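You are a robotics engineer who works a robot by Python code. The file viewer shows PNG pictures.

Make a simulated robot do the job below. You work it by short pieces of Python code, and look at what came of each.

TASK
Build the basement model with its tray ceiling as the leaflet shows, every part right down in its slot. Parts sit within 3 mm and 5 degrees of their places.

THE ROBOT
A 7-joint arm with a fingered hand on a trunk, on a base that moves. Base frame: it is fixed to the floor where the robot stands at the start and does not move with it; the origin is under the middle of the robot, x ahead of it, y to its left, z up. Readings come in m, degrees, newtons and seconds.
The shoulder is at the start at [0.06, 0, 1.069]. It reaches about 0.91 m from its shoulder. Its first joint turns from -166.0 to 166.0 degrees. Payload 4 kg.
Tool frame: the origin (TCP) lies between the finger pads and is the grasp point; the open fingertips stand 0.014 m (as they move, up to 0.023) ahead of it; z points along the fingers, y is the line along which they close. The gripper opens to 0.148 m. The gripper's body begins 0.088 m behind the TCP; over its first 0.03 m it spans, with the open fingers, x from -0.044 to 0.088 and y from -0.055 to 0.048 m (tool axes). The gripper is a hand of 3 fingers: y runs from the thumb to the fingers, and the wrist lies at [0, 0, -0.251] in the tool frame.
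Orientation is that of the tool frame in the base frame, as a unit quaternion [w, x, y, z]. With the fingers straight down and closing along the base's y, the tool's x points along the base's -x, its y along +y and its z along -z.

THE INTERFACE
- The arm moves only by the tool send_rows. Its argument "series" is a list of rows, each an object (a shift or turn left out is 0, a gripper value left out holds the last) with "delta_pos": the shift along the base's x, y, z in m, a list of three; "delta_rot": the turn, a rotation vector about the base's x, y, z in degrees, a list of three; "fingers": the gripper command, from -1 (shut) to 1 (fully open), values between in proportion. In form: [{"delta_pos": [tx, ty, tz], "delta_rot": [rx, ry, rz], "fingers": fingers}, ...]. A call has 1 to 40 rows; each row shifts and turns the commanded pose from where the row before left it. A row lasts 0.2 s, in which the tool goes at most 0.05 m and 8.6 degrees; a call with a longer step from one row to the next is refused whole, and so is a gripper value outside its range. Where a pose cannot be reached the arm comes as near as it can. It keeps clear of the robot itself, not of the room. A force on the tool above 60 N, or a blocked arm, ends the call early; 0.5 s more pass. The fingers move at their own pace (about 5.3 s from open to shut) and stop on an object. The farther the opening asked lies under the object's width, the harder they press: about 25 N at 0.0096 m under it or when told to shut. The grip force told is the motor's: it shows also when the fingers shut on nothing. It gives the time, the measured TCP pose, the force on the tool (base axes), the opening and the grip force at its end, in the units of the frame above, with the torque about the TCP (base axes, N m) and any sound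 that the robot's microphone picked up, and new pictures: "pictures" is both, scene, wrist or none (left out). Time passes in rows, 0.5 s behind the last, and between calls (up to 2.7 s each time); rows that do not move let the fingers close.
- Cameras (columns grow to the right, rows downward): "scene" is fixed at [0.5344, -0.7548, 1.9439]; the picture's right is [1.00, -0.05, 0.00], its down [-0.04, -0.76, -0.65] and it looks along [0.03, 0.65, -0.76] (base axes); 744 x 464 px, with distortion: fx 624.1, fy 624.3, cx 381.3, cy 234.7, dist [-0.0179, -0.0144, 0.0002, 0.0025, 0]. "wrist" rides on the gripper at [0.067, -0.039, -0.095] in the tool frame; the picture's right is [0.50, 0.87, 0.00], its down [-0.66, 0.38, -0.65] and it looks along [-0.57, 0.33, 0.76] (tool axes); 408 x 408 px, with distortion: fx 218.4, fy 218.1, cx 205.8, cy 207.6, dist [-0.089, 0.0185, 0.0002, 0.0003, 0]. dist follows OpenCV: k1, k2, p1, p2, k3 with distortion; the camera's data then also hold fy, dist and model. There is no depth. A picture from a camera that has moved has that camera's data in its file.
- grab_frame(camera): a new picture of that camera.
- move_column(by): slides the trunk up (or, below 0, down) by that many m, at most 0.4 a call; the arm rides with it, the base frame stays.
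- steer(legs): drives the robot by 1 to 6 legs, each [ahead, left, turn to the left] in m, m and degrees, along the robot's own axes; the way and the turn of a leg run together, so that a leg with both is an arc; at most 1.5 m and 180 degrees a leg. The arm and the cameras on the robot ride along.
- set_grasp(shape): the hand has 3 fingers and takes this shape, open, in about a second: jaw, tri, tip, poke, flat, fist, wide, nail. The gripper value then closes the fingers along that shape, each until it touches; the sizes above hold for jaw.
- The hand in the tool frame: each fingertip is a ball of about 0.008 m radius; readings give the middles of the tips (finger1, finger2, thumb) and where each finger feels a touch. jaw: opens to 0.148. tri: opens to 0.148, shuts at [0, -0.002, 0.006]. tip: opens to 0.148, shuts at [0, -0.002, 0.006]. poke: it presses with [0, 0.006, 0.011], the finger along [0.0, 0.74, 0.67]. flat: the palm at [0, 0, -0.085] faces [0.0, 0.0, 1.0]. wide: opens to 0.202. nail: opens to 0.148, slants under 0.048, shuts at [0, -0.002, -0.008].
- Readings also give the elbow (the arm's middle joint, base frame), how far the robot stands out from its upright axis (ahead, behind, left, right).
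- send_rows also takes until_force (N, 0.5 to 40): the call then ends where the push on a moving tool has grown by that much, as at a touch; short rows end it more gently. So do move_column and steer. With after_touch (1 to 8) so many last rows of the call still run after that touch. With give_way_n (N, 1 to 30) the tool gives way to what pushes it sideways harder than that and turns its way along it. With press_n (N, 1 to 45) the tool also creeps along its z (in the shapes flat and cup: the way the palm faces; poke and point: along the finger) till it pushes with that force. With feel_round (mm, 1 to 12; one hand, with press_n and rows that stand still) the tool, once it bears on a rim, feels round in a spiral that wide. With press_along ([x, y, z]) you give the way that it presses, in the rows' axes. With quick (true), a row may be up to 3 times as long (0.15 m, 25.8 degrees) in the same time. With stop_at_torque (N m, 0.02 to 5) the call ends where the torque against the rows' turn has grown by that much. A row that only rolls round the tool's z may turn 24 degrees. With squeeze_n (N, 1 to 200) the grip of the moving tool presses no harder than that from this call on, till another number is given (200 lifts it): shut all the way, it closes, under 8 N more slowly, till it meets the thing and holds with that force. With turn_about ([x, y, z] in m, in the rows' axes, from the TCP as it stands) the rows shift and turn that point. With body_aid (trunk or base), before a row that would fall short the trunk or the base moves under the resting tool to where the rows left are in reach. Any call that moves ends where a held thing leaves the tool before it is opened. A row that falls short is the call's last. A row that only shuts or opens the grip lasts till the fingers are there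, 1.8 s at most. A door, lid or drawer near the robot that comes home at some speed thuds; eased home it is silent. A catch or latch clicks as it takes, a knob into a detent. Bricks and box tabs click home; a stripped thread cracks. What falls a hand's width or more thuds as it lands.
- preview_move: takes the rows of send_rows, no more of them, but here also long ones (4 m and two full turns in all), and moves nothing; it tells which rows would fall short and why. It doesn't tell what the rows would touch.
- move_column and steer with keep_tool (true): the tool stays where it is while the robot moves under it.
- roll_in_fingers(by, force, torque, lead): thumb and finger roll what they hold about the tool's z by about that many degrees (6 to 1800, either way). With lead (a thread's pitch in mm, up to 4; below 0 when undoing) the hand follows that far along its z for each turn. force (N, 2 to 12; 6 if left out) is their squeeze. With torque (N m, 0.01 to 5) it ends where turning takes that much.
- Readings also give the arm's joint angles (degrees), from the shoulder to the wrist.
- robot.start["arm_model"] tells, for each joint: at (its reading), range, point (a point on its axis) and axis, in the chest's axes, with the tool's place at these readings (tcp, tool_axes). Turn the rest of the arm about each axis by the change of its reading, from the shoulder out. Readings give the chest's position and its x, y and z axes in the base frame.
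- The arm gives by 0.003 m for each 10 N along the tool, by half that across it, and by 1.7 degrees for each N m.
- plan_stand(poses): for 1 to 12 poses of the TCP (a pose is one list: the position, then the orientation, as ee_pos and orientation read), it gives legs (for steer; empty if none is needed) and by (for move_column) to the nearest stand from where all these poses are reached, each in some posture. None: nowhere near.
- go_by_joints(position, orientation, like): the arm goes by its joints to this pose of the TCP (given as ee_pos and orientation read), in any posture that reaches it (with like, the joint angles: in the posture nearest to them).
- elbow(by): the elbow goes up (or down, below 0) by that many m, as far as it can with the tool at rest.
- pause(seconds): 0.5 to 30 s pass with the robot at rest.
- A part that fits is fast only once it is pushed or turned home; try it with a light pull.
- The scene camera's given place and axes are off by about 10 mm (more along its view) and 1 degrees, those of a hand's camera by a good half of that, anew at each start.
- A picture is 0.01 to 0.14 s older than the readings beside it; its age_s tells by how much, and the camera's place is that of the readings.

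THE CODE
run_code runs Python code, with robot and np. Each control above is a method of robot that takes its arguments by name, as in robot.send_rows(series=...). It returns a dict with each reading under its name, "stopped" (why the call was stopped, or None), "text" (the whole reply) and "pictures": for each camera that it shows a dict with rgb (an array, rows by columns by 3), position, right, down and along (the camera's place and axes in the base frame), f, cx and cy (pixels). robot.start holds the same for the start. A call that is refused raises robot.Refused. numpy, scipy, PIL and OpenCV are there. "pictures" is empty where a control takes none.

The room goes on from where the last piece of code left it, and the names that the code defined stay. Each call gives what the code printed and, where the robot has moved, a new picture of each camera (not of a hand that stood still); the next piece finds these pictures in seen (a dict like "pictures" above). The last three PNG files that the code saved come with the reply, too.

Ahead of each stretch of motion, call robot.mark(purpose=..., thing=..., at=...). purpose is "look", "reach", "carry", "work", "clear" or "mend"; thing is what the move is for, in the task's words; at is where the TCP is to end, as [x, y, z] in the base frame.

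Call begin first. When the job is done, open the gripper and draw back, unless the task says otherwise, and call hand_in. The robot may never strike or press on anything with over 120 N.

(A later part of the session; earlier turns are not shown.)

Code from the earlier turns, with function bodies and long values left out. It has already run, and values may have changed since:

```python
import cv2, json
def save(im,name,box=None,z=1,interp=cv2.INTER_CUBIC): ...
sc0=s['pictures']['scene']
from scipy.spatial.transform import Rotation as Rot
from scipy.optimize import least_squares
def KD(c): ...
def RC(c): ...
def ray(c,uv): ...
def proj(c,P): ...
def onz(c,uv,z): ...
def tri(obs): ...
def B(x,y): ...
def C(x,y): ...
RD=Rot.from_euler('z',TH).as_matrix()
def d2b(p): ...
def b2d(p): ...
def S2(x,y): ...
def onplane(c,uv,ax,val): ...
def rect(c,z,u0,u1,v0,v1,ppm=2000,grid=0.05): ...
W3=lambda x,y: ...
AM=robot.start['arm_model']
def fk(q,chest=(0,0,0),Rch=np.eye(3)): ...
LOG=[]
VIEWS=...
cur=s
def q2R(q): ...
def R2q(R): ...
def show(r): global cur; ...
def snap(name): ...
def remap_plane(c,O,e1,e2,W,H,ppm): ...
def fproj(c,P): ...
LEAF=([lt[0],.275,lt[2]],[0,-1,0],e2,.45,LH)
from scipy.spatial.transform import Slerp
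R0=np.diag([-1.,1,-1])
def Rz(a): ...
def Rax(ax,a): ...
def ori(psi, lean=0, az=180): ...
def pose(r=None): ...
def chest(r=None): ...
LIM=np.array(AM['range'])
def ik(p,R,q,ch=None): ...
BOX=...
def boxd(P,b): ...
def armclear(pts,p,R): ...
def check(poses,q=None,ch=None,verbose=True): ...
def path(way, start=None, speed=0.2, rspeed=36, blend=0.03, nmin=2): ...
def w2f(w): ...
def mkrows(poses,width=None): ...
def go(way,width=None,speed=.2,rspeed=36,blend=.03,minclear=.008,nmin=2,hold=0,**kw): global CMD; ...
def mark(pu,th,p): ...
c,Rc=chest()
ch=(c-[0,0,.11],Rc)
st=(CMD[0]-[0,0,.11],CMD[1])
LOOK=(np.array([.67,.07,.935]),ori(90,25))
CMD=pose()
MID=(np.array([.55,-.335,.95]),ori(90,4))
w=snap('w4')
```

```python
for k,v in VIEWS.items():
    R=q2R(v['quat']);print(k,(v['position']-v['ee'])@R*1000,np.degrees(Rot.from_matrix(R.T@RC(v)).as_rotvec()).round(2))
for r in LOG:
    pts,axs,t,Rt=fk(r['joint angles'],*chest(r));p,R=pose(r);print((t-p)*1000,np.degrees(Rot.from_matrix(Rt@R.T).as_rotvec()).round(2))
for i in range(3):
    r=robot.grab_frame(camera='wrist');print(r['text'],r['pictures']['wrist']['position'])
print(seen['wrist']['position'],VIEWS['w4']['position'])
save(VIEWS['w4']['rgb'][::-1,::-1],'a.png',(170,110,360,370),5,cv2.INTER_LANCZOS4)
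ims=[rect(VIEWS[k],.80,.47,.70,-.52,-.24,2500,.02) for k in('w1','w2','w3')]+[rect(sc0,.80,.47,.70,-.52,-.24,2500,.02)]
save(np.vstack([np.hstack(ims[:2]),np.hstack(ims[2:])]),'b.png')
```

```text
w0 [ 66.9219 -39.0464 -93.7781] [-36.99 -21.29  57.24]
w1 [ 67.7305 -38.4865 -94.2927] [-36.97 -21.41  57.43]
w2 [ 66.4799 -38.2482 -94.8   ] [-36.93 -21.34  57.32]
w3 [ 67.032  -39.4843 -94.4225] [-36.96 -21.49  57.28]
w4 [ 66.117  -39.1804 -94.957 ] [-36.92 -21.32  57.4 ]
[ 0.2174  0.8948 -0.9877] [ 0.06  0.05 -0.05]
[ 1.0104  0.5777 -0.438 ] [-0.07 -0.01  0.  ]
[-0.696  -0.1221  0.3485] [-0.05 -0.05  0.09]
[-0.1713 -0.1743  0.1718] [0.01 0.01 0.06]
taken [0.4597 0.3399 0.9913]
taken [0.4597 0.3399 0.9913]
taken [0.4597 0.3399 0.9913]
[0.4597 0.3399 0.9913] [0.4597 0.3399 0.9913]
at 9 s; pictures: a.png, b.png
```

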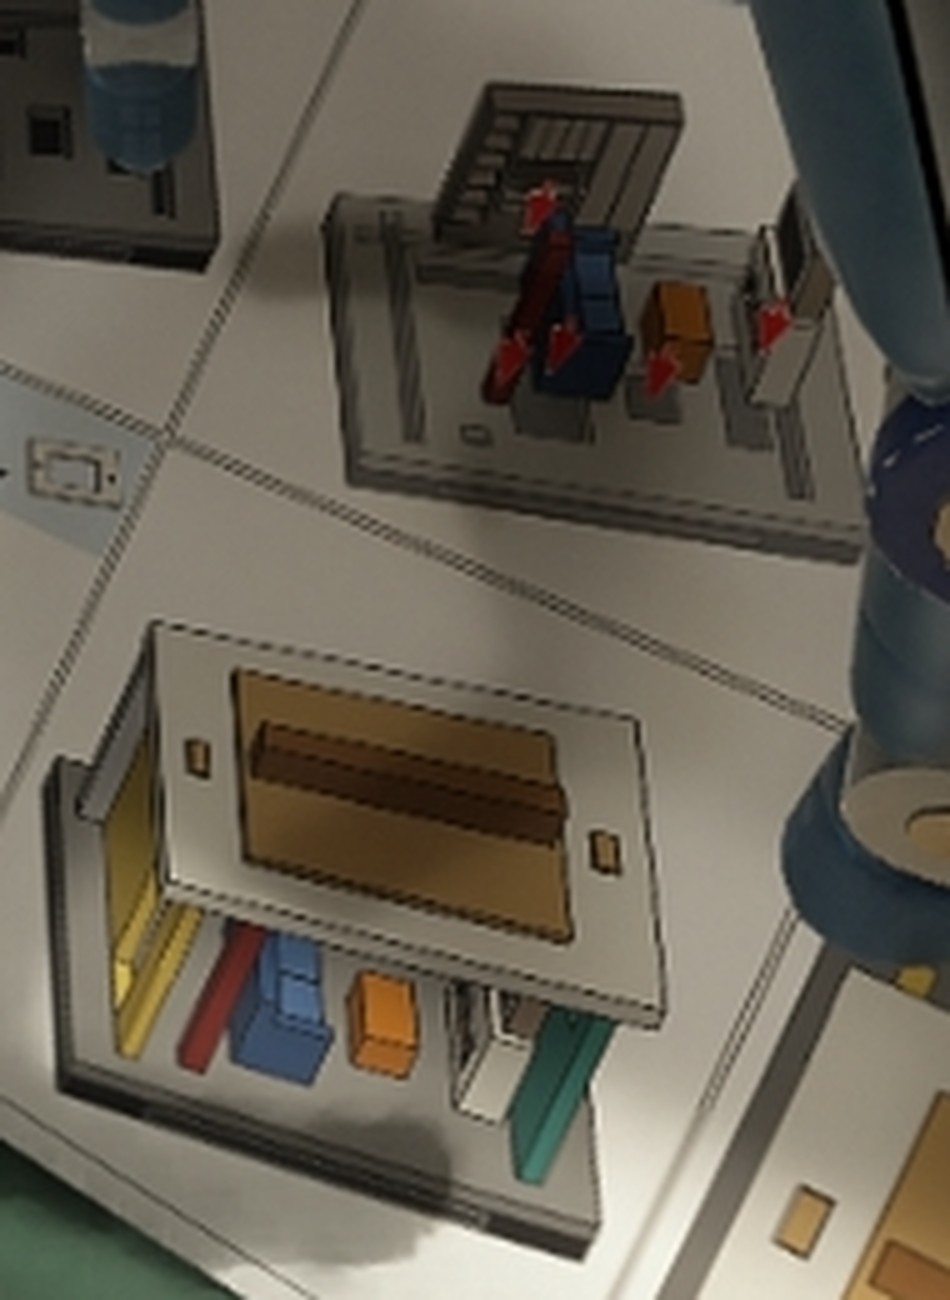

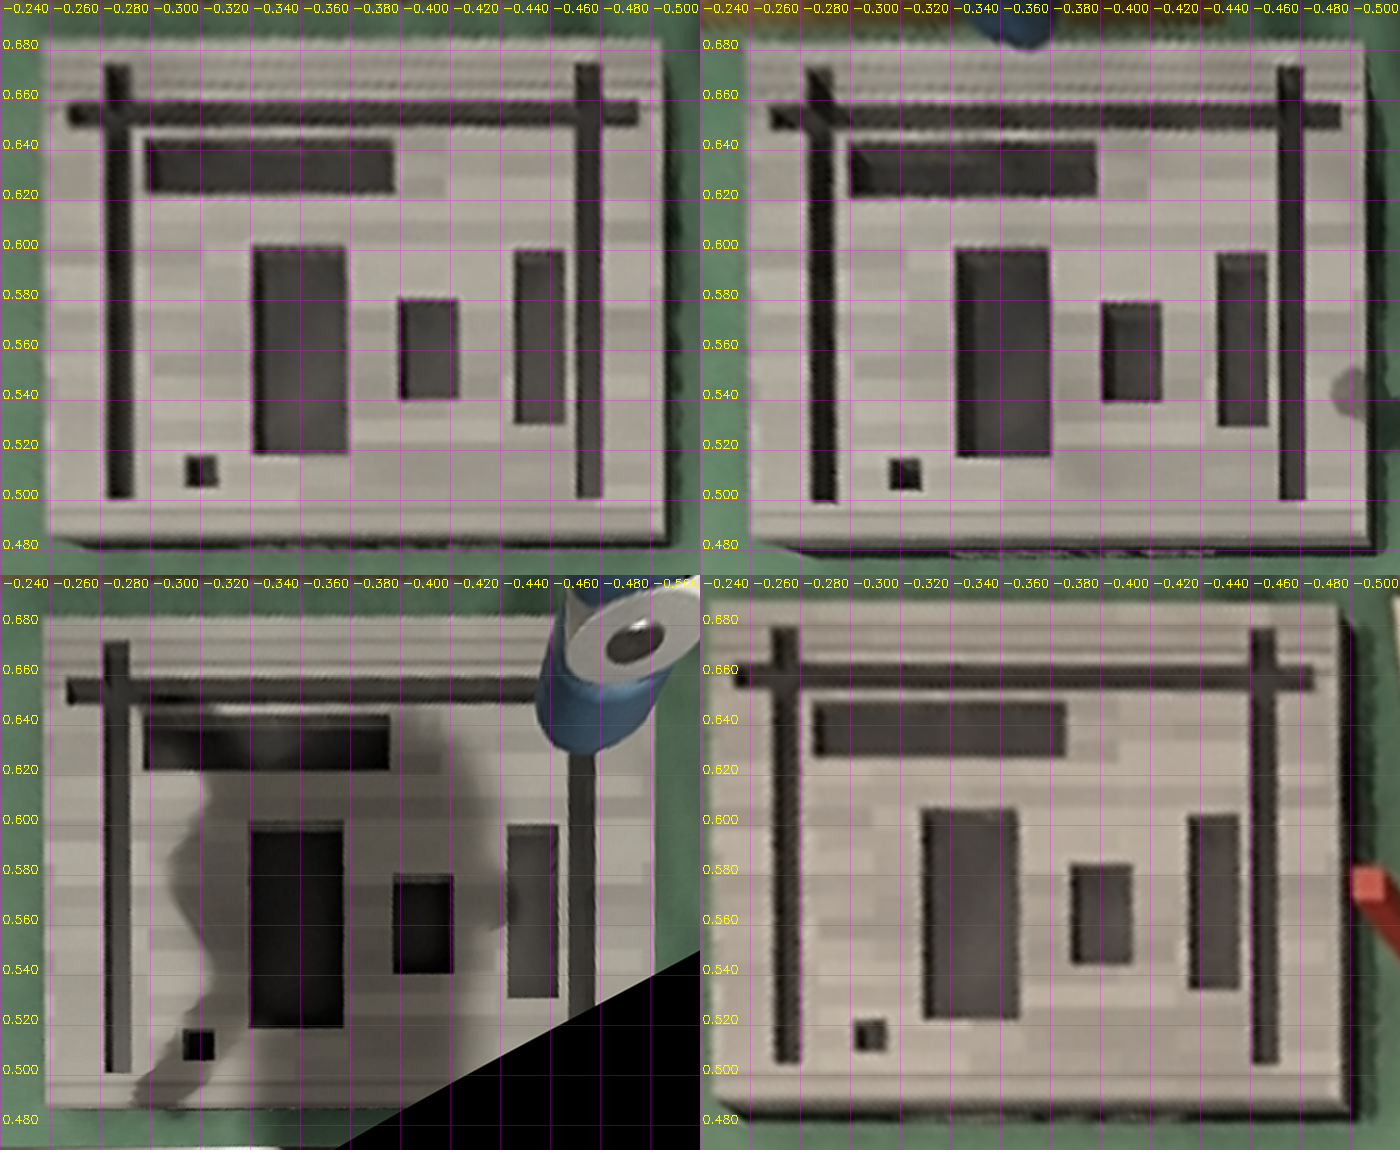

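```python
def C6(x,y): return (240+(x+.5)/6-.5,130+(y+.5)/6-.5)
for z in(.875,.885,.895): print(z,[b2d(onz(sc0,C6(*p),z))[:2]+[-.005,-.014] for p in[(457,450),(505,427),(619,598),(571,618)]])
print([b2d(onz(sc0,C6(*p),.778))[:2]+[-.005,-.014] for p in[(585,786),(630,763)]])
mark('reach','cabinet',[.503,-.088,.872])
go([([.59,-.01,.95],ori(132,10)),([.505,-.088,.935],ori(173))],width=.06,rspeed=40)
w=snap('w5');save(w['rgb'],'a.png',None,3)
```

```text
0.875 [array([ 0.5015, -0.0312]), array([ 0.5235, -0.0318]), array([ 0.5101, -0.1328]), array([ 0.4899, -0.1304])]
0.885 [array([ 0.4971, -0.0397]), array([ 0.5189, -0.0403]), array([ 0.5056, -0.1403]), array([ 0.4856, -0.138 ])]
0.895 [array([ 0.4927, -0.0482]), array([ 0.5143, -0.0488]), array([ 0.5012, -0.1479]), array([ 0.4813, -0.1456])]
[array([ 0.4876, -0.134 ]), array([ 0.5085, -0.1348])]
check: n 13 ik err 0.0000 clear (np.float64(0.012), 'handleL', 5) q end [  25.    5.   68.  114.   -5.   64. -128.] elbow [ 0.287 -0.304  1.293] wrist [ 0.505 -0.088  1.186]
t 12.1 stopped: None | desk tcp [ 0.5066 -0.0879  0.9332] psi 172.99 z [ 0.0045 -0.0001 -1.    ] F [ 0.4 -0.3 -0.5] T [-0.03  0.02  0.02] w 0.0592 g 0.1
   q [26.0, 5.3, 69.4, 114.0, -5.7, 64.0, -126.9] elbow [ 0.2889 -0.3064  1.294 ] chest [ 0.1752 -0.3179  0.9585] tips [[0.0314, 0.0189, 0.0055], [-0.0319, 0.0194, 0.0063], [0.0001, -0.0381, 0.0057]]
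    {"joints allow a turn about the tool's z of": [300.0, -100.0]}
   err to aim mm [ 1.6  0.1 -1.8] deg [-0.01 -0.26 -0.01]
at 12 s; pictures: scene, wrist, a.png
```

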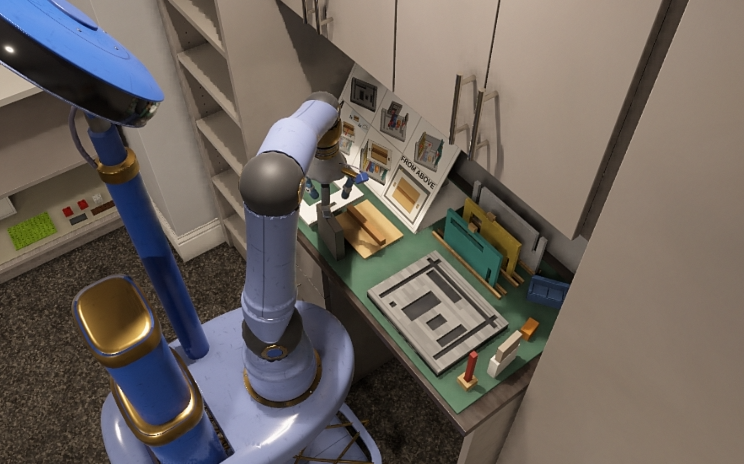

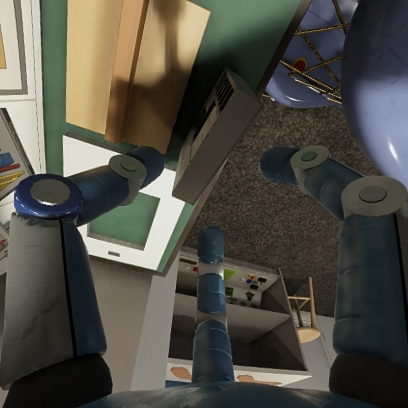

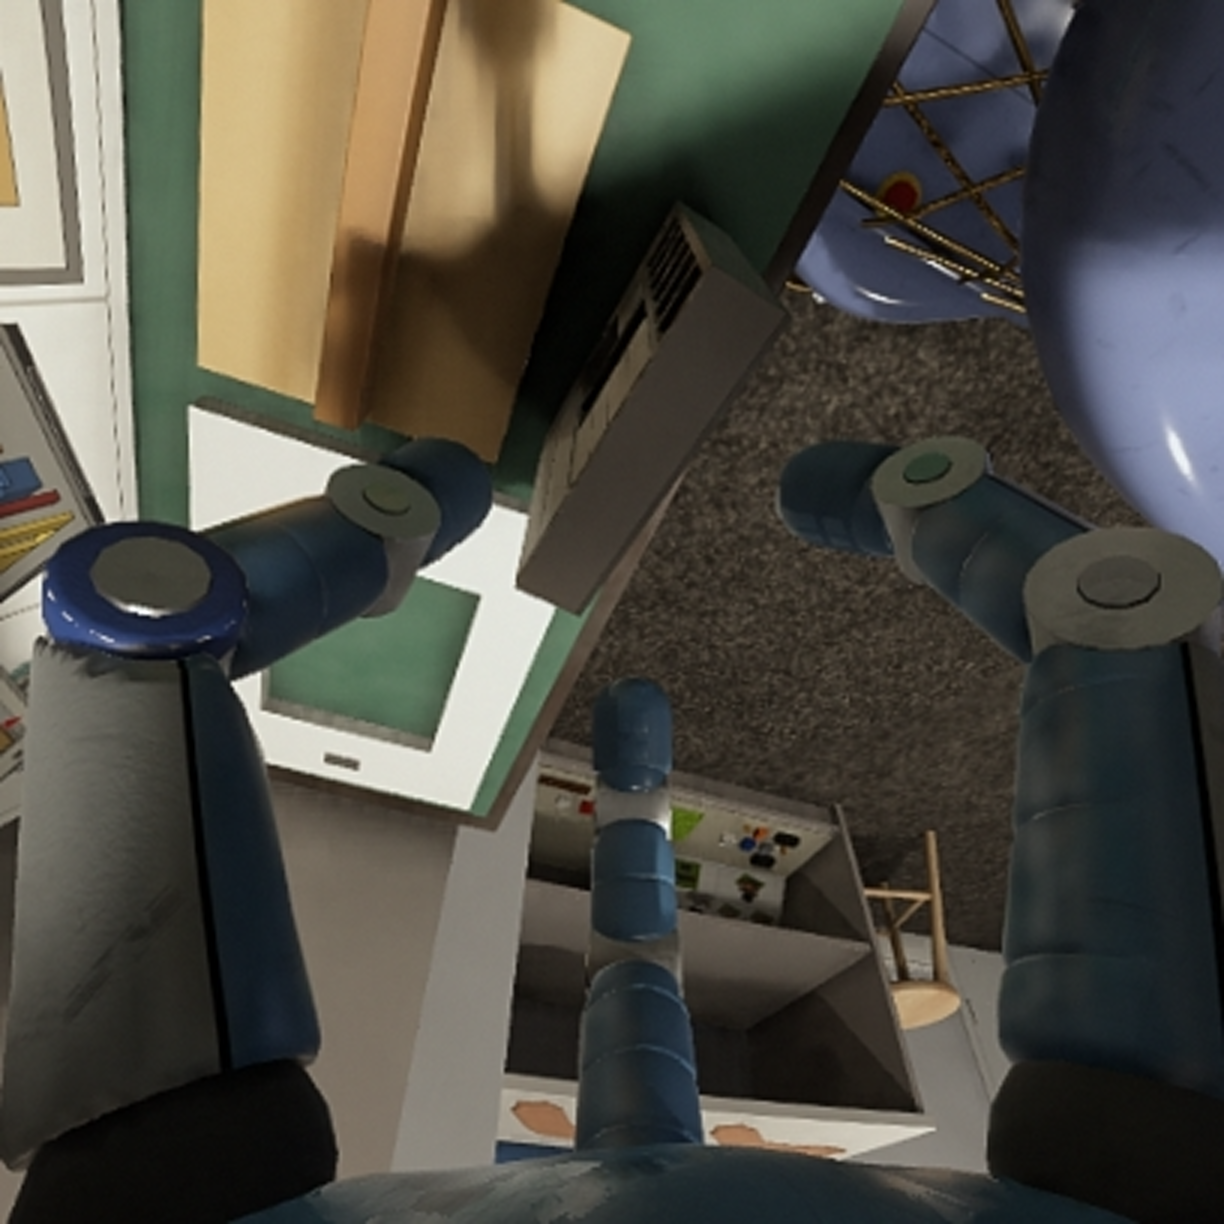

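```python
XN=np.mean([(v['position']-v['ee'])@q2R(v['quat']) for v in VIEWS.values()],0)
RN=Rot.from_matrix([q2R(v['quat']).T@RC(v) for v in VIEWS.values()]).mean().as_matrix()
print(XN,RN.T)
XN=np.array([.0669,-.0388,-.0946])
VIEWS['s0']=dict(sc0,scene=True)
PAR={k:0. for k in ['wx','wy','wz','wa','wb','wc','sx','sy','sz','sa','sb','sc']}
def toolpose(v):
    R=RD.T@RC(v)@RN.T;return b2d(v['position'])-R@XN,R
def campose(v,P=None):
    P=P or PAR
    if v.get('scene'):
        if '_R' not in v: v['_R']=RD.T@RC(v)
        return b2d(v['position'])+[P['sx'],P['sy'],P['sz']],Rot.from_rotvec([P['sa'],P['sb'],P['sc']]).as_matrix()@v['_R']
    if '_tp' not in v: v['_tp']=toolpose(v)
    p,R=v['_tp']
    return p+R@(XN+[P['wx'],P['wy'],P['wz']]),R@Rot.from_rotvec([P['wa'],P['wb'],P['wc']]).as_matrix()@RN
def cal(v,P=None):
    if isinstance(v,str): v=VIEWS[v]
    o,R=campose(v,P);R=RD@R
    return dict(v,position=d2b(o),right=R[:,0],down=R[:,1],along=R[:,2])
def pj(v,X,cp=None):
    o,R=cp or campose(v);q=(np.array(X,float).reshape(-1,3)-o)@R
    z=np.maximum(q[:,2],1e-4);x=q[:,0]/z;y=q[:,1]/z;r2=np.minimum(x*x+y*y,4);k1,k2,p1,p2,k3=v['dist'];rad=1+k1*r2+k2*r2*r2
    return np.c_[(x*rad+2*p1*x*y+p2*(r2+2*x*x))*v['f']+v['cx'],(y*rad+p1*(r2+2*y*y)+2*p2*x*y)*v['fy']+v['cy']]
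OBS={'plFR':{'s0':B(440,1015),'w0':C(207,127),'w1':W3(607,338),'w2':W3(603,420)},
'plFL':{'s0':B(87,610),'w0':C(596,113),'w1':W3(937,546),'w2':W3(1014,661),'w3':W3(914,281)},
'plBL':{'s0':B(430,402),'w0':C(583,272),'w1':W3(753,722),'w2':W3(779,843),'w3':W3(628,627)},
'plBR':{'s0':B(795,768),'w0':C(268,280),'w1':W3(465,600),'w2':W3(429,720)},
'soFR':{'s0':B(309,755),'w1':W3(762,497),'w2':W3(803,614),'w3':W3(564,164)},
'soFL':{'s0':B(256,697),'w1':W3(810,527),'w2':W3(856,641),'w3':W3(666,230)},
'fiFR':{'s0':B(461,885),'w1':W3(629,447),'w2':W3(631,556),'w3':W3(283,43)},
'fiBR':{'s0':B(586,799),'w1':W3(573,535),'w2':W3(562,656),'w3':W3(243,263)},
'paFR':{'s0':C6(749,771),'w1':W3(955,634),'w2':W3(1022,747),'w3':W3(953,483),'w5':W3(630,36)},
'paBR':{'s0':C6(981,630),'w1':W3(853,724),'w2':W3(892,837),'w3':W3(789,641)},
'paBL':{'s0':C6(762,416),'w1':W3(965,775),'w3':W3(969,724),'w5':W3(198,364)},
'frBR':{'s0':C6(743,385),'w1':W3(980,783),'w3':W3(984,736),'w5':W3(190,405)},
'frFL':{'s0':C6(127,256),'w5':W3(470,810)},
'inFL':{'s0':C6(258,284),'w5':W3(432,750)},
'inFR':{'s0':C6(417,456),'w5':W3(480,596),'w0':C(1039,113)},
'inBL':{'s0':C6(446,191),'w5':W3(261,709),'w4':W3(1223-104,1223-971)},
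'matFR':{'s0':B(538,1220),'w0':C(84,80),'w1':W3(480,216),'w2':W3(428,262)},
'matFL':{'s0':C6(77,262),'w5':W3(487,818)},
'cab1':{'s0':C6(457,450),'w5':W3(581,613),'w0':C(990,219)},'cab2':{'s0':C6(505,427),'w5':W3(517,587),'w0':C(987,238)},'cab3':{'s0':C6(619,598),'w5':W3(712,262),'w0':C(819,236)},'cab4':{'s0':C6(571,618),'w5':W3(785,312),'w0':C(829,216)},
'tealTR':{'s0':B(752,438),'w1':W3(547,798),'w2':W3(530,962),'w3':W3(229,725)},
'leafBR':{'s0':B(325,316),'w0':C(680,246),'w1':W3(820,738),'w2':W3(853,849),'w3':W3(746,658)}}
names=list(OBS);ck=list(PAR)
X0=np.array([b2d(tri([(VIEWS[k],uv) for k,uv in OBS[n].items()])[0]) for n in names])
SIG=np.array([.005]*3+[.01]*3+[.015]*3+[.02]*3)
def res(x):
    P=dict(zip(ck,x[:12]));X=x[12:].reshape(-1,3);cp={k:campose(v,P) for k,v in VIEWS.items()}
    return np.r_[np.concatenate([(pj(VIEWS[k],X[i],cp[k])[0]-uv)/.4 for i,n in enumerate(names) for k,uv in OBS[n].items()]),x[:12]/SIG]
o=least_squares(res,np.r_[np.zeros(12),X0.ravel()],loss='soft_l1',x_scale=.001)
sd=np.sqrt(np.diag(np.linalg.inv(o.jac.T@o.jac)))
print('rms px',np.sqrt(np.mean(o.fun[:-12]**2))*.4)
for k,a,b in zip(ck,o.x,sd): print(k,round(a*1000,2),round(b*1000,2))
for n,X,S in zip(names,o.x[12:].reshape(-1,3),sd[12:].reshape(-1,3)): print(n,X,(S*1000).round(1))
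PAR.update(zip(ck,o.x[:12]))
def toolray(v,uv,ax,val):
    c=cal(v);p,R=toolpose(VIEWS[v]);d=b2d(ray(c,uv))@R;o_=(b2d(c['position'])-p)@R
    return o_+d*(val-o_[ax])/d[ax]
for v,pp in(('w3',[(90,572),(140,392)]),('w5',[(150,575),(385,497)])):
    print([toolray(v,W3(*p),0,x) for p,x in zip(pp,(.011,.009))],(pj(VIEWS[v],toolpose(VIEWS[v])[0]+np.array(VIEWS[v]['tips'])@toolpose(VIEWS[v])[1].T)+.5)*3)
```

```text
[ 0.0669 -0.0391 -0.0948] [[ 0.4999  0.8661  0.0005]
 [-0.655   0.3785 -0.6539]
 [-0.5665  0.3266  0.7565]]
rms px 0.39168617244596704
wx -3.18 0.71
wy -2.21 0.96
wz 5.07 3.67
wa 1.41 1.65
wb 3.32 1.95
wc 1.86 1.61
sx 5.37 5.73
sy 2.49 3.7
sz 2.58 6.53
sa -12.22 3.24
sb 7.12 4.69
sc -2.44 2.36
plFR [ 0.4874 -0.5083  0.7918] [1.2 1.  4.8]
plFL [ 0.4906 -0.2582  0.7898] [0.5 1.  3.7]
plBL [ 0.6867 -0.259   0.7928] [1.5 1.4 3.8]
plBR [ 0.6869 -0.5077  0.791 ] [1.9 1.2 4. ]
soFR [ 0.5221 -0.3795  0.7908] [0.5 0.8 3.8]
soFL [ 0.523  -0.3407  0.788 ] [0.6 0.9 3.8]
fiFR [ 0.5344 -0.4673  0.7912] [0.6 0.8 3.8]
fiBR [ 0.6041 -0.4665  0.7916] [0.7 0.9 3.9]
paFR [ 0.5439 -0.1708  0.7756] [0.7 0.6 3.7]
paBR [ 0.6628 -0.1663  0.7748] [2.1 2.8 4.4]
paBL [ 0.6607 -0.0182  0.7757] [1.3 1.7 3.7]
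frBR [ 0.6625 -0.0004  0.7778] [1.6 2.1 4. ]
frFL [0.4869 0.2261 0.7791] [1.2 3.  4.2]
inFL [0.5239 0.1748 0.7785] [1.2 3.2 4.5]
inFR [0.5273 0.0471 0.7796] [1.  1.2 4. ]
inBL [0.6235 0.179  0.7781] [1.6 2.4 5. ]
matFR [ 0.4734 -0.5915  0.7646] [0.9 0.9 4.2]
matFL [0.4712 0.2466 0.7689] [1.3 3.1 4.2]
cab1 [ 0.5026 -0.0364  0.8731] [0.9 0.9 3.9]
cab2 [ 0.5232 -0.0375  0.8727] [0.9 1.1 3.9]
cab3 [ 0.5113 -0.1368  0.8723] [0.8 0.6 3.9]
cab4 [ 0.4915 -0.1341  0.8716] [0.8 0.6 3.9]
tealTR [ 0.7367 -0.4108  0.8868] [1.7 1.1 3.8]
leafBR [ 0.6898 -0.1779  0.7731] [1.7 2.  4. ]
[array([ 0.011 , -0.0663, -0.0437]), array([ 0.009 , -0.079 , -0.0115])] [[1108.9457  389.7402]
 [ 634.2334  837.0109]
 [ 180.742   390.3937]]
[array([ 0.011 , -0.0621, -0.0414]), array([ 0.009 , -0.0467, -0.0107])] [[830.3691 518.4891]
 [640.0527 728.4818]
 [445.3808 511.0744]]
at 12 s; pictures: none, as the robot has not moved
```

```python
def circ(v,P):
    im=cv2.resize(v['rgb'],None,fx=6,fy=6,interpolation=cv2.INTER_CUBIC);im=(255*(im/255.)**.6).astype(np.uint8)
    p,R=toolpose(v);cp=campose(v,P);out=[]
    rr=np.mean(np.linalg.norm(np.array(v['tips'])[:,:2],axis=1))
    for a in(30,150,270):
        t=np.array([rr*np.cos(np.radians(a)),rr*np.sin(np.radians(a)),.006])
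        X=p+R@t;d=X-cp[0];d/=np.linalg.norm(d);e1=np.cross(d,[0,0,1]);e1/=np.linalg.norm(e1);e2=np.cross(d,e1)
        an=np.linspace(0,2*np.pi,40);uv=(pj(v,X+.008*(np.outer(np.cos(an),e1)+np.outer(np.sin(an),e2)),cp)+.5)*6-.5
        cv2.polylines(im,[np.round(uv).astype(np.int32)],True,(255,0,0),1);c=uv.mean(0).astype(int)
        out.append(im[c[1]-200:c[1]+200,c[0]-200:c[0]+200])
    return np.hstack(out)
SIG[2]=.0005
o=least_squares(res,np.r_[np.zeros(12),X0.ravel()],loss='soft_l1',x_scale=.001);print(o.x[:12]*1000,np.sqrt(np.mean(o.fun[:-12]**2))*.4)
PAR.update(zip(ck,o.x[:12]))
for n,X in zip(names,o.x[12:].reshape(-1,3)): print(n,X)
save(np.vstack([circ(VIEWS[k],PAR) for k in('w3','w4','w5')]),'a.png')
```

```text
[ -3.7058  -1.5738   0.0972   2.1377   3.7168   0.3575   6.5961   2.949    7.9067 -12.878    7.253   -0.6451] 0.395351866189919
plFR [ 0.4877 -0.5078  0.7967]
plFL [ 0.4906 -0.2577  0.7945]
plBL [ 0.6868 -0.2581  0.7974]
plBR [ 0.6873 -0.5068  0.7957]
soFR [ 0.5222 -0.379   0.7958]
soFL [ 0.5231 -0.3402  0.7929]
fiFR [ 0.5346 -0.4667  0.7963]
fiBR [ 0.6042 -0.4658  0.7966]
paFR [ 0.5436 -0.1703  0.7804]
paBR [ 0.6627 -0.1654  0.7793]
paBL [ 0.6604 -0.0172  0.7801]
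frBR [0.6621 0.0006 0.7822]
frFL [0.4859 0.2265 0.7838]
inFL [0.5229 0.1753 0.7833]
inFR [0.5266 0.0475 0.7846]
inBL [0.6215 0.1788 0.7835]
matFR [ 0.4739 -0.5909  0.7695]
matFL [0.4702 0.247  0.7735]
cab1 [ 0.5019 -0.036   0.8781]
cab2 [ 0.5226 -0.0371  0.8777]
cab3 [ 0.5108 -0.1363  0.8773]
cab4 [ 0.491  -0.1337  0.8767]
tealTR [ 0.7367 -0.4099  0.8918]
leafBR [ 0.6896 -0.177   0.7777]
at 12 s; pictures: a.png
```

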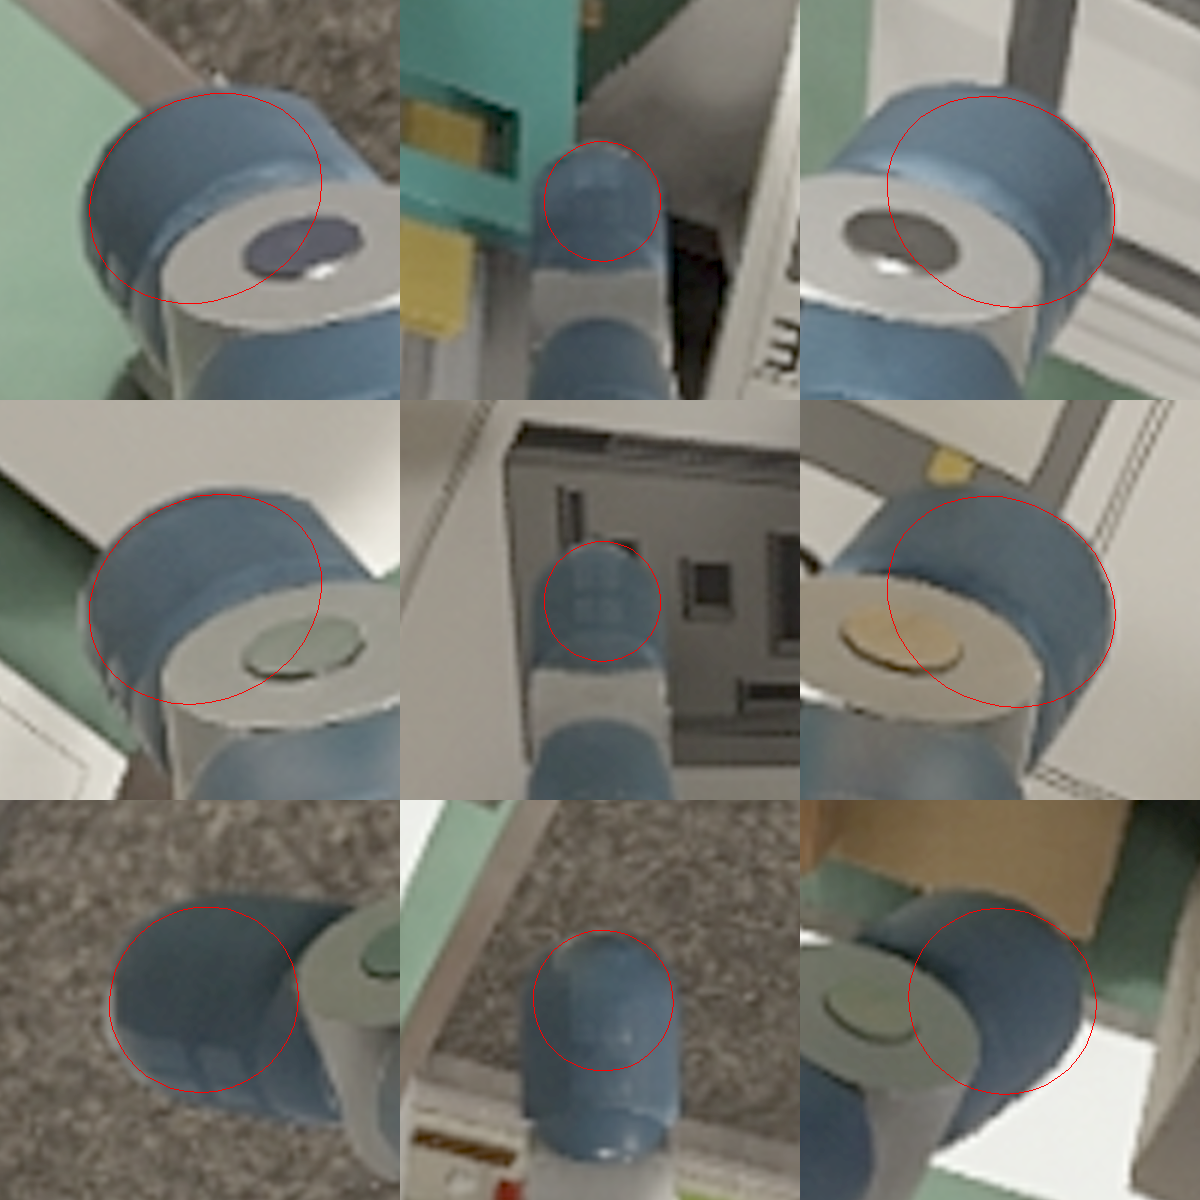

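```python
NV=[6]
def sync(name=None):
    global CMD
    name=name or 'w%d'%NV[0];NV[0]+=1
    v=snap(name);CMD=toolpose(v);v['name']=name;return v
def psi_of(R): return np.degrees(np.arctan2(R[1,1],R[0,1]))
def go(way,width=None,speed=.2,rspeed=36,blend=.03,minclear=.008,nmin=2,hold=0,**kw):
    global w
    ps=path(way,speed=speed,rspeed=rspeed,blend=blend,nmin=nmin);ps+=[ps[-1]]*hold
    c,e,q=check(ps)
    assert c>minclear and e<.002,'not clear'
    r=show(robot.send_rows(series=mkrows(ps,width),**kw))
    w=sync();p,R=CMD
    print('  ',w['name'],'true',p,'err mm',((p-ps[-1][0])*1000).round(1),'deg',np.degrees(Rot.from_matrix(R@ps[-1][1].T).as_rotvec()).round(2))
    return r
def grip(width,n=1,**kw):
    global w
    r=show(robot.send_rows(series=[{'fingers':w2f(width)}]+[{}]*n,**kw));w=sync();print('  ',w['name'],'true',CMD[0]);return r
def bright(im,g=.7): return (255*(im/255.)**g).astype(np.uint8)
CMD=toolpose(VIEWS['w5']);print(CMD[0])
go([([.5005,-.0851,.8715],ori(173.4))],speed=.1)
save(bright(w['rgb']),'a.png',None,3)
```

```text
[ 0.5079 -0.0881  0.9351]
check: n 5 ik err 0.0001 clear (np.float64(0.071), 'cupboard', 0) q end [  18.   14.   66.  121.  -15.   54. -117.] elbow [ 0.335 -0.315  1.282] wrist [ 0.501 -0.085  1.122]
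t 13.5 stopped: None | desk tcp [ 0.4986 -0.0846  0.8696] psi 173.30 z [-0.0045  0.0001 -1.    ] F [0.9 0.3 0. ] T [-0.01  0.01  0.02] w 0.0592 g 0.1
   q [18.0, 13.8, 65.5, 121.0, -15.1, 54.3, -117.2] elbow [ 0.3343 -0.317   1.2846] chest [ 0.1753 -0.318   0.9585] tips [[0.0314, 0.0189, 0.0055], [-0.0319, 0.0194, 0.0063], [0.0001, -0.0381, 0.0057]]
    {"joints allow a turn about the tool's z of": [300.0, -100.0]}
   w6 true [ 0.4997 -0.0836  0.8709] err mm [-0.8  1.5 -0.6] deg [ 0.08  0.35 -0.04]
at 14 s; pictures: scene, wrist, a.png
```

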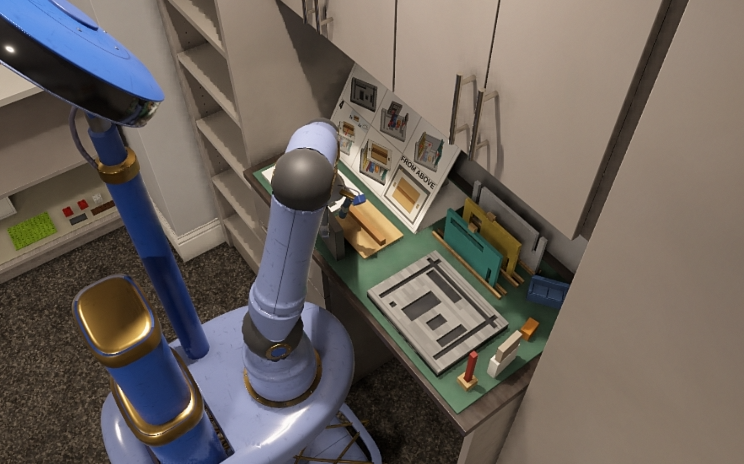

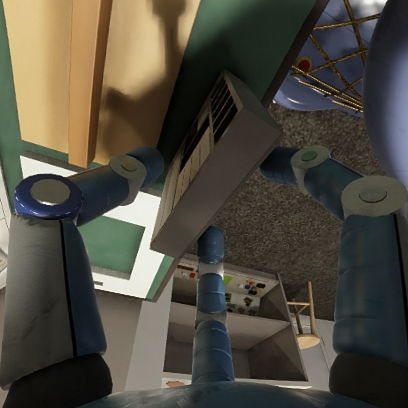

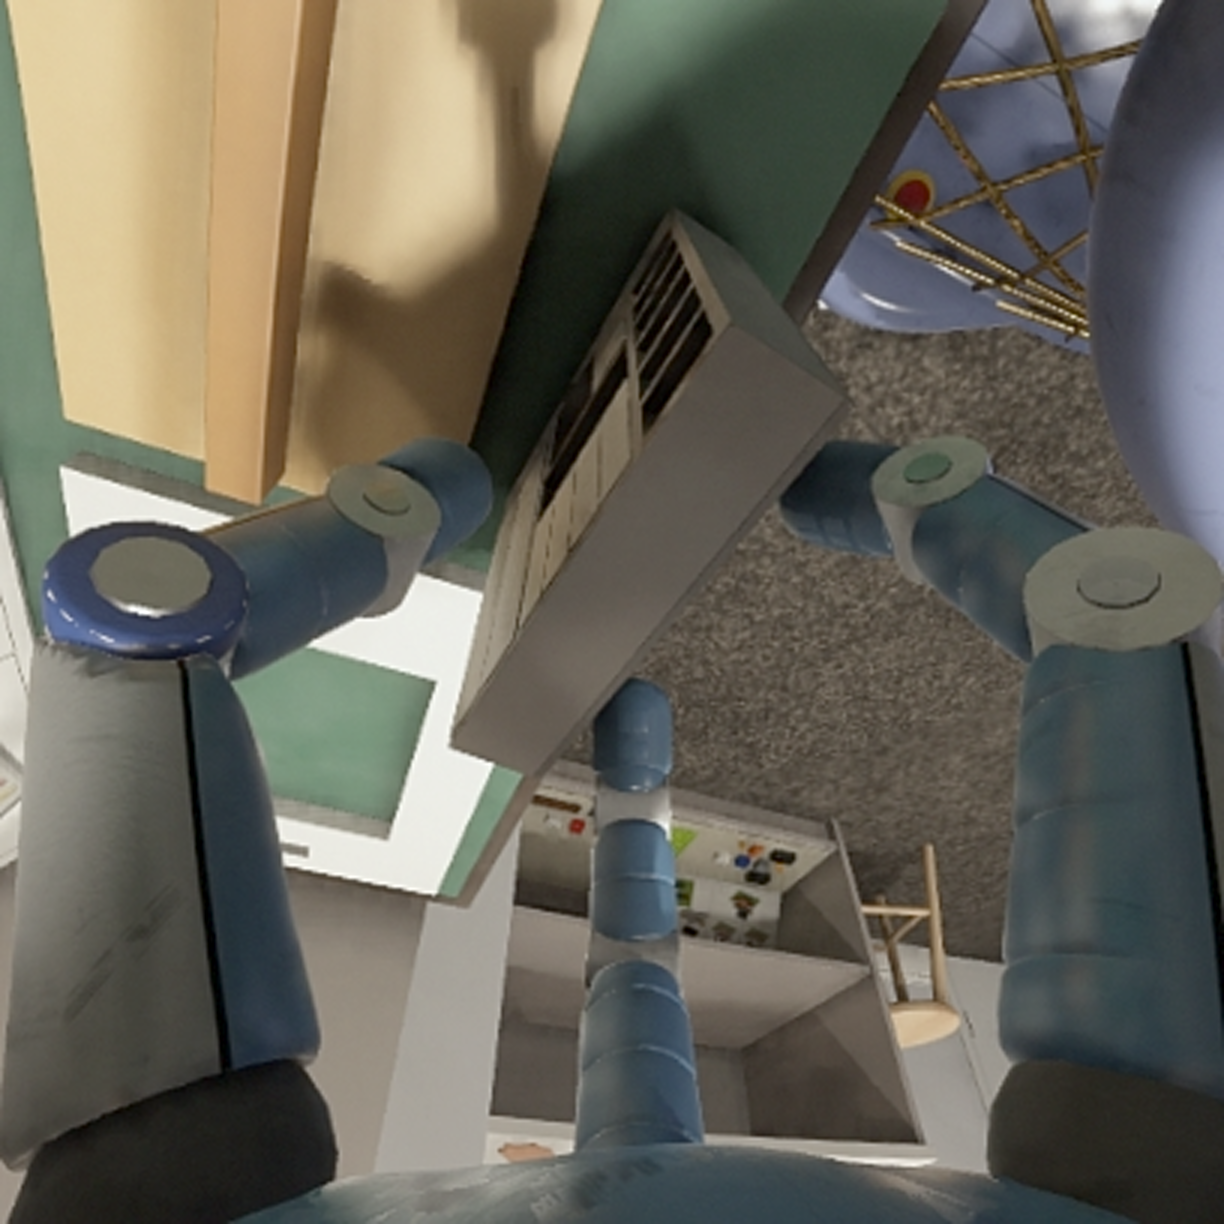

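```python
from scipy.ndimage import map_coordinates, gaussian_filter1d
import itertools,time
def boxedges(lo,hi):
    E=[]
    for ax in range(3):
        o=[i for i in range(3) if i!=ax]
        for a,b in itertools.product((0,1),(0,1)):
            p=np.array(lo,float);p[o[0]]=(lo,hi)[a][o[0]];p[o[1]]=(lo,hi)[b][o[1]];q=p.copy();q[ax]=hi[ax];E.append((p,q))
    return E
def poly(pts): pts=[np.array(p,float) for p in pts];return list(zip(pts,pts[1:]+pts[:1]))
def rectE(x,y,dx,dy,z): return poly([(x-dx/2,y-dy/2,z),(x+dx/2,y-dy/2,z),(x+dx/2,y+dy/2,z),(x-dx/2,y+dy/2,z)])
def cbox(x,y,dx,dy,z0,z1): return ([x-dx/2,y-dy/2,z0],[x+dx/2,y+dy/2,z1])
def setp(pre,**k): PAR.update({pre+'.'+a:float(b) for a,b in k.items()})
def setpose(st,p,yaw=0,R=None):
    a=b=0
    if R is not None: yaw,b,a=Rot.from_matrix(R).as_euler('zyx');yaw=np.degrees(yaw)
    setp(st,x=p[0],y=p[1],z=p[2],a=a,b=b,c=np.radians(yaw))
def getpose(st,P=None):
    P=P or PAR;return np.array([P[st+'.'+k] for k in 'xyz']),Rot.from_euler('zyx',[P[st+'.'+k] for k in 'cba']).as_matrix()
def keys(pre,ks): return [pre+'.'+k for k in (ks.split() if ' ' in ks else ks)]
def G(P,pre,ks): return [P[k] for k in keys(pre,ks)]
SLOTS=['s_cab','s_sofa','s_tab','s_fire','s_post']
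def m_plate(P):
    b=cbox(0,0,*G(P,'plate','dx dy'),-P['plate.h'],0);E=rectE(0,0,*G(P,'plate','dx dy'),0)
    for k in SLOTS: E+=rectE(*G(P,k,'x y dx dy'),0)
    bx,by,bdx,bdy=G(P,'s_back','x y dx dy');ys=[by-bdy/2]
    for k in('s_R','s_L'):
        x,y,dx,dy=G(P,k,'x y dx dy');ys+=[y-dy/2,y+dy/2]
        for yy in(y-dy/2,y+dy/2): E+=[((x-dx/2,yy,0),(bx-bdx/2,yy,0)),((bx+bdx/2,yy,0),(x+dx/2,yy,0))]
        for xx in(x-dx/2,x+dx/2): E+=[((xx,y-dy/2,0),(xx,y+dy/2,0))]
    ys+=[by+bdy/2]
    for xx in(bx-bdx/2,bx+bdx/2): E+=[((xx,ys[i],0),(xx,ys[i+1],0)) for i in(0,2,4)]
    E+=[((bx-bdx/2,y,0),(bx+bdx/2,y,0)) for y in(ys[0],ys[-1])]
    return E,[b]
def m_box(n):
    def f(P):
        b=cbox(0,0,*G(P,n,'dx dy'),0,P[n+'.h']);return boxedges(*b),[b]
    return f
def m_frame(P):
    dx,dy,h,ix,iy,idx,idy=G(P,'frame','dx dy h ix iy idx idy')
    E=boxedges(*cbox(0,0,dx,dy,-h,0))+boxedges(*cbox(ix,iy,idx,idy,-h,0))
    for k in'LR': E+=rectE(*G(P,'frame','h%sx h%sy hdx hdy'%(k,k)),0)
    return E,[([-dx/2,-dy/2,-h],[ix-idx/2,dy/2,0]),([ix+idx/2,-dy/2,-h],[dx/2,dy/2,0]),([-dx/2,-dy/2,-h],[dx/2,iy-idy/2,0]),([-dx/2,iy+idy/2,-h],[dx/2,dy/2,0])]
def m_panel(P):
    a=cbox(0,0,*G(P,'panel','dx dy'),-P['panel.h'],0);b=cbox(0,0,*G(P,'panel','bdx bdy'),0,P['panel.bh'])
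    return rectE(0,0,*G(P,'panel','dx dy'),0)+boxedges(*b),[a,b]
MOD={'plate':m_plate,'cab':m_box('cab'),'frame':m_frame,'panel':m_panel}
setp('plate',dx=.199,dy=.249,h=.02);setpose('plate0',[.588,-.3825,.796],0)
for k,v in dict(s_cab=(.6335,-.348,.022,.100),s_sofa=(.560,-.36,.084,.039),s_tab=(.560,-.411,.041,.025),s_fire=(.565,-.4558,.070,.021),s_post=(.5113,-.3205,.013,.013),s_back=(.6545,-.381,.0105,.229),s_L=(.5875,-.2875,.174,.0105),s_R=(.5875,-.4755,.174,.0105)).items():
    setp(k,x=v[0]-.5855,y=v[1]+.3815,dx=v[2],dy=v[3])
setp('cab',dx=.0205,dy=.099,h=.102);setpose('cab0',[.5066,-.0858,.7755],173.4)
setp('frame',dx=.173,dy=.231,h=.008,ix=0,iy=0,idx=.098,idy=.129,hLx=0,hLy=.094,hRx=0,hRy=-.094,hdx=.021,hdy=.011);setpose('frame0',[.5738,.1135,.7835],1.2)
setp('panel',dx=.119,dy=.149,h=.004,bdx=.014,bdy=.14,bh=.018);setpose('panel0',[.602,-.0935,.781],1.2)
STATE={k:k+'0' for k in MOD}
for v in VIEWS.values(): v['st']=dict(STATE)
_snap=snap
def snap(name):
    v=_snap(name);v['st']=dict(STATE);return v
def ssnap(name):
    VIEWS[name]=dict(robot.grab_frame(camera='scene')['pictures']['scene'],scene=True,st=dict(STATE),arm=(fk(cur['joint angles'],*chest())[0],CMD,cur['fingertips']));return VIEWS[name]
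def fingers(tips):
    out=[]
    for t in tips:
        t=np.array(t,float);rr=np.linalg.norm(t[:2]);e=np.r_[t[:2]/rr,0];ez=np.array([0,0,1.])
        pip=np.interp(rr,[.008,.02,.038,.06,.082],[.042,.052,.063,.069,.067]);dip=rr+np.interp(rr,[.008,.038,.082],[.011,.009,-.002])
        out.append([e*.035-ez*.085,e*pip-ez*.04,e*dip+ez*(t[2]-.016),t])
    return out
def handballs(tips):
    S=[]
    for f in fingers(tips):
        for (a,b),(r0,r1) in zip(zip(f,f[1:]),[(.012,.0115),(.0115,.0095),(.0095,.008)]):
            S+=[np.r_[a+(b-a)*t,r0+(r1-r0)*t] for t in np.linspace(0,1,8)]
    return np.array(S)
def visible(v,X,cp,OB):
    o=cp[0];ok=np.ones(len(X),bool);D=X-o;L=np.linalg.norm(D,axis=1);U=D/L[:,None]
    for p,R,bs in OB:
        oo=(o-p)@R;dd=U@R;dd=np.where(abs(dd)<1e-9,1e-9,dd)
        for lo,hi in bs:
            t0=(np.array(lo)+5e-5-oo)/dd;t1=(np.array(hi)-5e-5-oo)/dd
            a=np.minimum(t0,t1).max(1);b=np.maximum(t0,t1).min(1);ok&=~((a<b)&(a<L-1e-5)&(b>0))
    S=None
    if not v.get('scene'):
        p,R=toolpose(v);S=handballs(v['tips']);S=np.c_[p+S[:,:3]@R.T,S[:,3]+.0035]
    elif 'arm' in v:
        pts,(p,R),tips=v['arm'];S=handballs(tips);S=list(np.c_[p+S[:,:3]@R.T,S[:,3]+.006])
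        ch=[pts[0],pts[1],pts[3],pts[4],pts[5],p+R@[0,0,-.115]]
        for a,b in zip(ch,ch[1:]): S+=[np.r_[a+(b-a)*t,.055] for t in np.linspace(0,1,12)]
        S=np.array(S+[np.r_[p+R@XN,.03]])
    if S is not None:
        t=np.clip((S[:,:3]-o)@U.T,0,L);d=np.linalg.norm(o+t[...,None]*U-S[:,None,:3],axis=2);ok&=(d>S[:,3:]).all(0)
    uv=pj(v,X,cp);H,W=v['rgb'].shape[:2]
    ok&=(uv[:,0]>4)&(uv[:,0]<W-5)&(uv[:,1]>4)&(uv[:,1]<(H-5 if v.get('scene') else 378))&((U@cp[1])[:,2]>.5)
    return ok
def geom(P,objs): return {o:(lambda eb:(np.array(eb[0],float),eb[1]))(MOD[o](P)) for o in objs}
def samples(v,objs,step=3):
    cp=campose(v);g=geom(PAR,v['st']);OB=[(*getpose(st),g[o][1]) for o,st in v['st'].items()];out=[]
    for o in objs:
        if o not in v['st']: continue
        p,R=getpose(v['st'][o]);E=p+g[o][0]@R.T
        ln=np.linalg.norm(pj(v,E[:,0],cp)-pj(v,E[:,1],cp),axis=1);n=np.clip(((ln-1)/step).astype(int),0,45)
        if not n.sum(): continue
        ei=np.repeat(np.arange(len(E)),n);t=np.concatenate([(np.arange(k)+.8)/(k+.6) for k in n])
        X=E[ei,0]+(E[ei,1]-E[ei,0])*t[:,None];ok=visible(v,X,cp,OB);ei,t,X=ei[ok],t[ok],X[ok]
        if not len(X): continue
        uv=pj(v,X,cp);T=pj(v,X+(E[ei,1]-E[ei,0])*1e-3,cp)-uv;T/=np.linalg.norm(T,axis=1)[:,None]
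        out.append(dict(o=o,ei=ei,t=t,uv=uv,T=T,N=np.c_[-T[:,1],T[:,0]]))
    return out
def measure(v,objs,L,thr=5):
    if '_f' not in v:
        from scipy.ndimage import spline_filter
        v['_f']=[spline_filter(v['rgb'][...,c].astype(float)) for c in range(3)]
    out=[]
    for m in samples(v,objs):
        uv,T,N=m['uv'],m['T'],m['N'];ss=np.arange(-L-1.5,L+1.51,.25)
        g=uv[:,None,None]+ss[None,:,None,None]*N[:,None,None]+np.array([-1,0,1])[None,None,:,None]*T[:,None,None]
        pr=np.stack([map_coordinates(f,[g[...,1],g[...,0]],order=3,prefilter=False,mode='nearest').mean(2) for f in v['_f']],-1)
        gr=np.linalg.norm(gaussian_filter1d(pr,2,axis=1,order=1,mode='nearest'),axis=2)*4
        pk=np.zeros_like(gr);pk[:,1:-1]=(gr[:,1:-1]>gr[:,:-2])&(gr[:,1:-1]>=gr[:,2:])
        sc=pk*np.sqrt(gr)*(gr>thr)*np.exp(-.5*(ss/(.8*L))**2)*(abs(ss)<=L);k=np.clip(sc.argmax(1),1,len(ss)-2);i=np.arange(len(k))
        a,b,c=gr[i,k-1],gr[i,k],gr[i,k+1];d=ss[k]+.25*.5*(a-c)/np.minimum(a-2*b+c,-1e-6)
        D=uv[None]-uv[:,None];near=((abs((D*N[:,None]).sum(2))<2.2)&(abs((D*T[:,None]).sum(2))<4)&(abs(T@T.T)>.9)&(m['ei'][None]!=m['ei'][:,None])&(abs((D*N[:,None]).sum(2))>.3)).any(1)
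        ok=(sc[i,k]>0)&~near
        if ok.any(): out.append(dict(o=m['o'],ei=m['ei'][ok],t=m['t'][ok],N=N[ok],uv=(uv+d[:,None]*N)[ok],w=np.minimum(1,b[ok]/20)**.5))
    return out
def fit(views,objs,free,Ls=(4,2.5,1.5,1.2),prior={},verbose=True,thr=5,pts=[]):
    xi=np.array([PAR[k] for k in free]);sg=np.array([prior[k][1] if k in prior else (.1 if k[-2:] in('.a','.b','.c') else .01) for k in free]);xi=np.array([prior[k][0] if k in prior else PAR[k] for k in free])
    for L in Ls:
        M={k:measure(VIEWS[k],objs,L,thr) for k in views}
        def f(x,split=False):
            P=dict(PAR);P.update(zip(free,x));g=geom(P,objs);r=[];nm=[];EC={}
            for k,ms in M.items():
                v=VIEWS[k];cp=campose(v,P)
                for m in ms:
                    st=v['st'][m['o']]
                    if st not in EC: p,R=getpose(st,P);EC[st]=p+g[m['o']][0]@R.T
                    E=EC[st][m['ei']];X=E[:,0]+(E[:,1]-E[:,0])*m['t'][:,None]
                    r.append(((pj(v,X,cp)-m['uv'])*m['N']).sum(1)*m['w']/.3);nm.append((k,m['o']))
            if split: return dict(zip(nm,r))
            for k,st,X,uv in pts:
                p,R=getpose(st,P);r+=[(pj(VIEWS[k],p+R@np.array(X(P) if callable(X) else X),campose(VIEWS[k],P))[0]-uv)/.7]*6
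            return np.concatenate(r+[np.tile((x-xi)/sg/3,36)])
        o=least_squares(f,[PAR[k] for k in free],loss='cauchy' if L<2 else 'soft_l1',f_scale=1.5,x_scale=.001,max_nfev=12)
        PAR.update(zip(free,map(float,o.x)))
    if verbose:
        sd=2*np.sqrt(np.diag(np.linalg.pinv(o.jac.T@o.jac)))
        print(' '.join('%s=%.2f(%.2f)'%(k,*((np.degrees([a,b])) if k[-2:] in('.a','.b','.c') or k in('wa','wb','wc','sa','sb','sc') else (a*1000,b*1000))) for k,a,b in zip(free,o.x,sd)))
        print('  res:',' '.join('%s/%s:%d,%.2f'%(*k,len(r),np.median(abs(r))*.3) for k,r in f(o.x,True).items()))
def overlay(k,objs=None,z=3,box=None,g=.7):
    v=VIEWS[k];im=cv2.resize(bright(v['rgb'],g),None,fx=z,fy=z,interpolation=cv2.INTER_CUBIC)
    for m in samples(v,objs or list(v['st']),1.5):
        for u in (m['uv']+.5)*z-.5: cv2.circle(im,(int(round(u[0]*4)),int(round(u[1]*4))),4,(255,0,0),-1,cv2.LINE_AA,2)
    return im if box is None else im[box[1]*z:box[3]*z,box[0]*z:box[2]*z]
t0=time.time()
allv=['w1','w2','w3','w4','w5','w6','s0']
KPL=keys('plate0','xyzc')+keys('plate','dx dy')+sum([keys(k,'x y dx dy') for k in SLOTS+['s_back','s_L','s_R']],[])
KCAB=keys('cab0','xyzc')+keys('cab','dx dy h');KFR=keys('frame0','xyzc')+keys('frame','dx dy h ix iy idx idy hLx hLy hRx hRy hdx hdy');KPA=keys('panel0','xyzc')+keys('panel','dx dy bdx bdy bh')
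fit(['w1','w2','w3','s0'],['plate'],KPL)
fit(['w5','w6','s0'],['cab'],KCAB,Ls=(6,4,2.5,1.5))
fit(['w4','w5','w6','s0'],['frame'],KFR)
fit(['w3','w5','w6','s0'],['panel'],KPA,Ls=(6,4,2.5,1.5))
print(time.time()-t0)
save(overlay('w6'),'a.png');save(overlay('w5'),'b.png');save(overlay('w3'),'c.png')
```

```text
plate0.x=589.95(0.11) plate0.y=-382.02(0.09) plate0.z=794.90(0.11) plate0.c=0.16(0.04) plate.dx=200.27(0.20) plate.dy=249.91(0.19) s_cab.x=49.08(0.16) s_cab.y=33.88(0.29) s_cab.dx=23.28(0.26) s_cab.dy=100.60(0.54) s_sofa.x=-27.32(0.18) s_sofa.y=21.94(0.13) s_sofa.dx=80.22(0.30) s_sofa.dy=38.46(0.18) s_tab.x=-24.93(0.18) s_tab.y=-29.92(0.14) s_tab.dx=40.80(0.31) s_tab.dy=24.91(0.21) s_fire.x=-19.94(0.19) s_fire.y=-74.85(0.13) s_fire.dx=70.87(0.32) s_fire.dy=20.95(0.16) s_post.x=-74.47(0.39) s_post.y=61.99(0.26) s_post.dx=11.94(0.76) s_post.dy=12.80(0.47) s_back.x=70.08(0.14) s_back.y=0.10(0.65) s_back.dx=10.78(0.20) s_back.dy=230.72(1.28) s_L.x=2.47(0.58) s_L.y=94.93(0.12) s_L.dx=176.02(1.13) s_L.dy=10.81(0.17) s_R.x=2.38(0.74) s_R.y=-94.84(0.12) s_R.dx=175.84(1.46) s_R.dy=10.96(0.14)
  res: w1/plate:350,0.07 w2/plate:422,0.15 w3/plate:597,0.10 s0/plate:313,0.30
cab0.x=506.73(0.13) cab0.y=-84.10(0.34) cab0.z=776.59(1.47) cab0.c=172.95(0.09) cab.dx=20.93(0.12) cab.dy=100.59(0.56) cab.h=100.44(1.29)
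  res: w5/cab:149,0.91 w6/cab:190,0.22 s0/cab:62,0.23
frame0.x=573.32(0.16) frame0.y=112.50(0.52) frame0.z=785.05(0.49) frame0.c=1.21(0.06) frame.dx=168.12(0.43) frame.dy=230.98(0.54) frame.h=10.95(0.24) frame.ix=-0.14(0.17) frame.iy=-0.19(0.27) frame.idx=98.75(0.20) frame.idy=129.56(0.34) frame.hLx=-0.00(10.00) frame.hLy=95.19(1.15) frame.hRx=0.00(10.00) frame.hRy=-94.96(1.01) frame.hdx=21.00(10.00) frame.hdy=10.64(1.48)
  res: w4/frame:131,0.04 w5/frame:124,0.25 w6/frame:88,0.22 s0/frame:124,0.10
panel0.x=602.21(0.20) panel0.y=-91.22(0.53) panel0.z=777.85(0.67) panel0.c=1.45(0.08) panel.dx=122.04(0.39) panel.dy=152.56(0.38) panel.bdx=16.14(0.13) panel.bdy=139.66(0.90) panel.bh=19.91(0.29)
  res: w3/panel:107,0.65 w5/panel:213,0.27 w6/panel:171,0.29 s0/panel:96,0.30
1.6942315101623535
at 14 s; pictures: a.png, b.png, c.png
```

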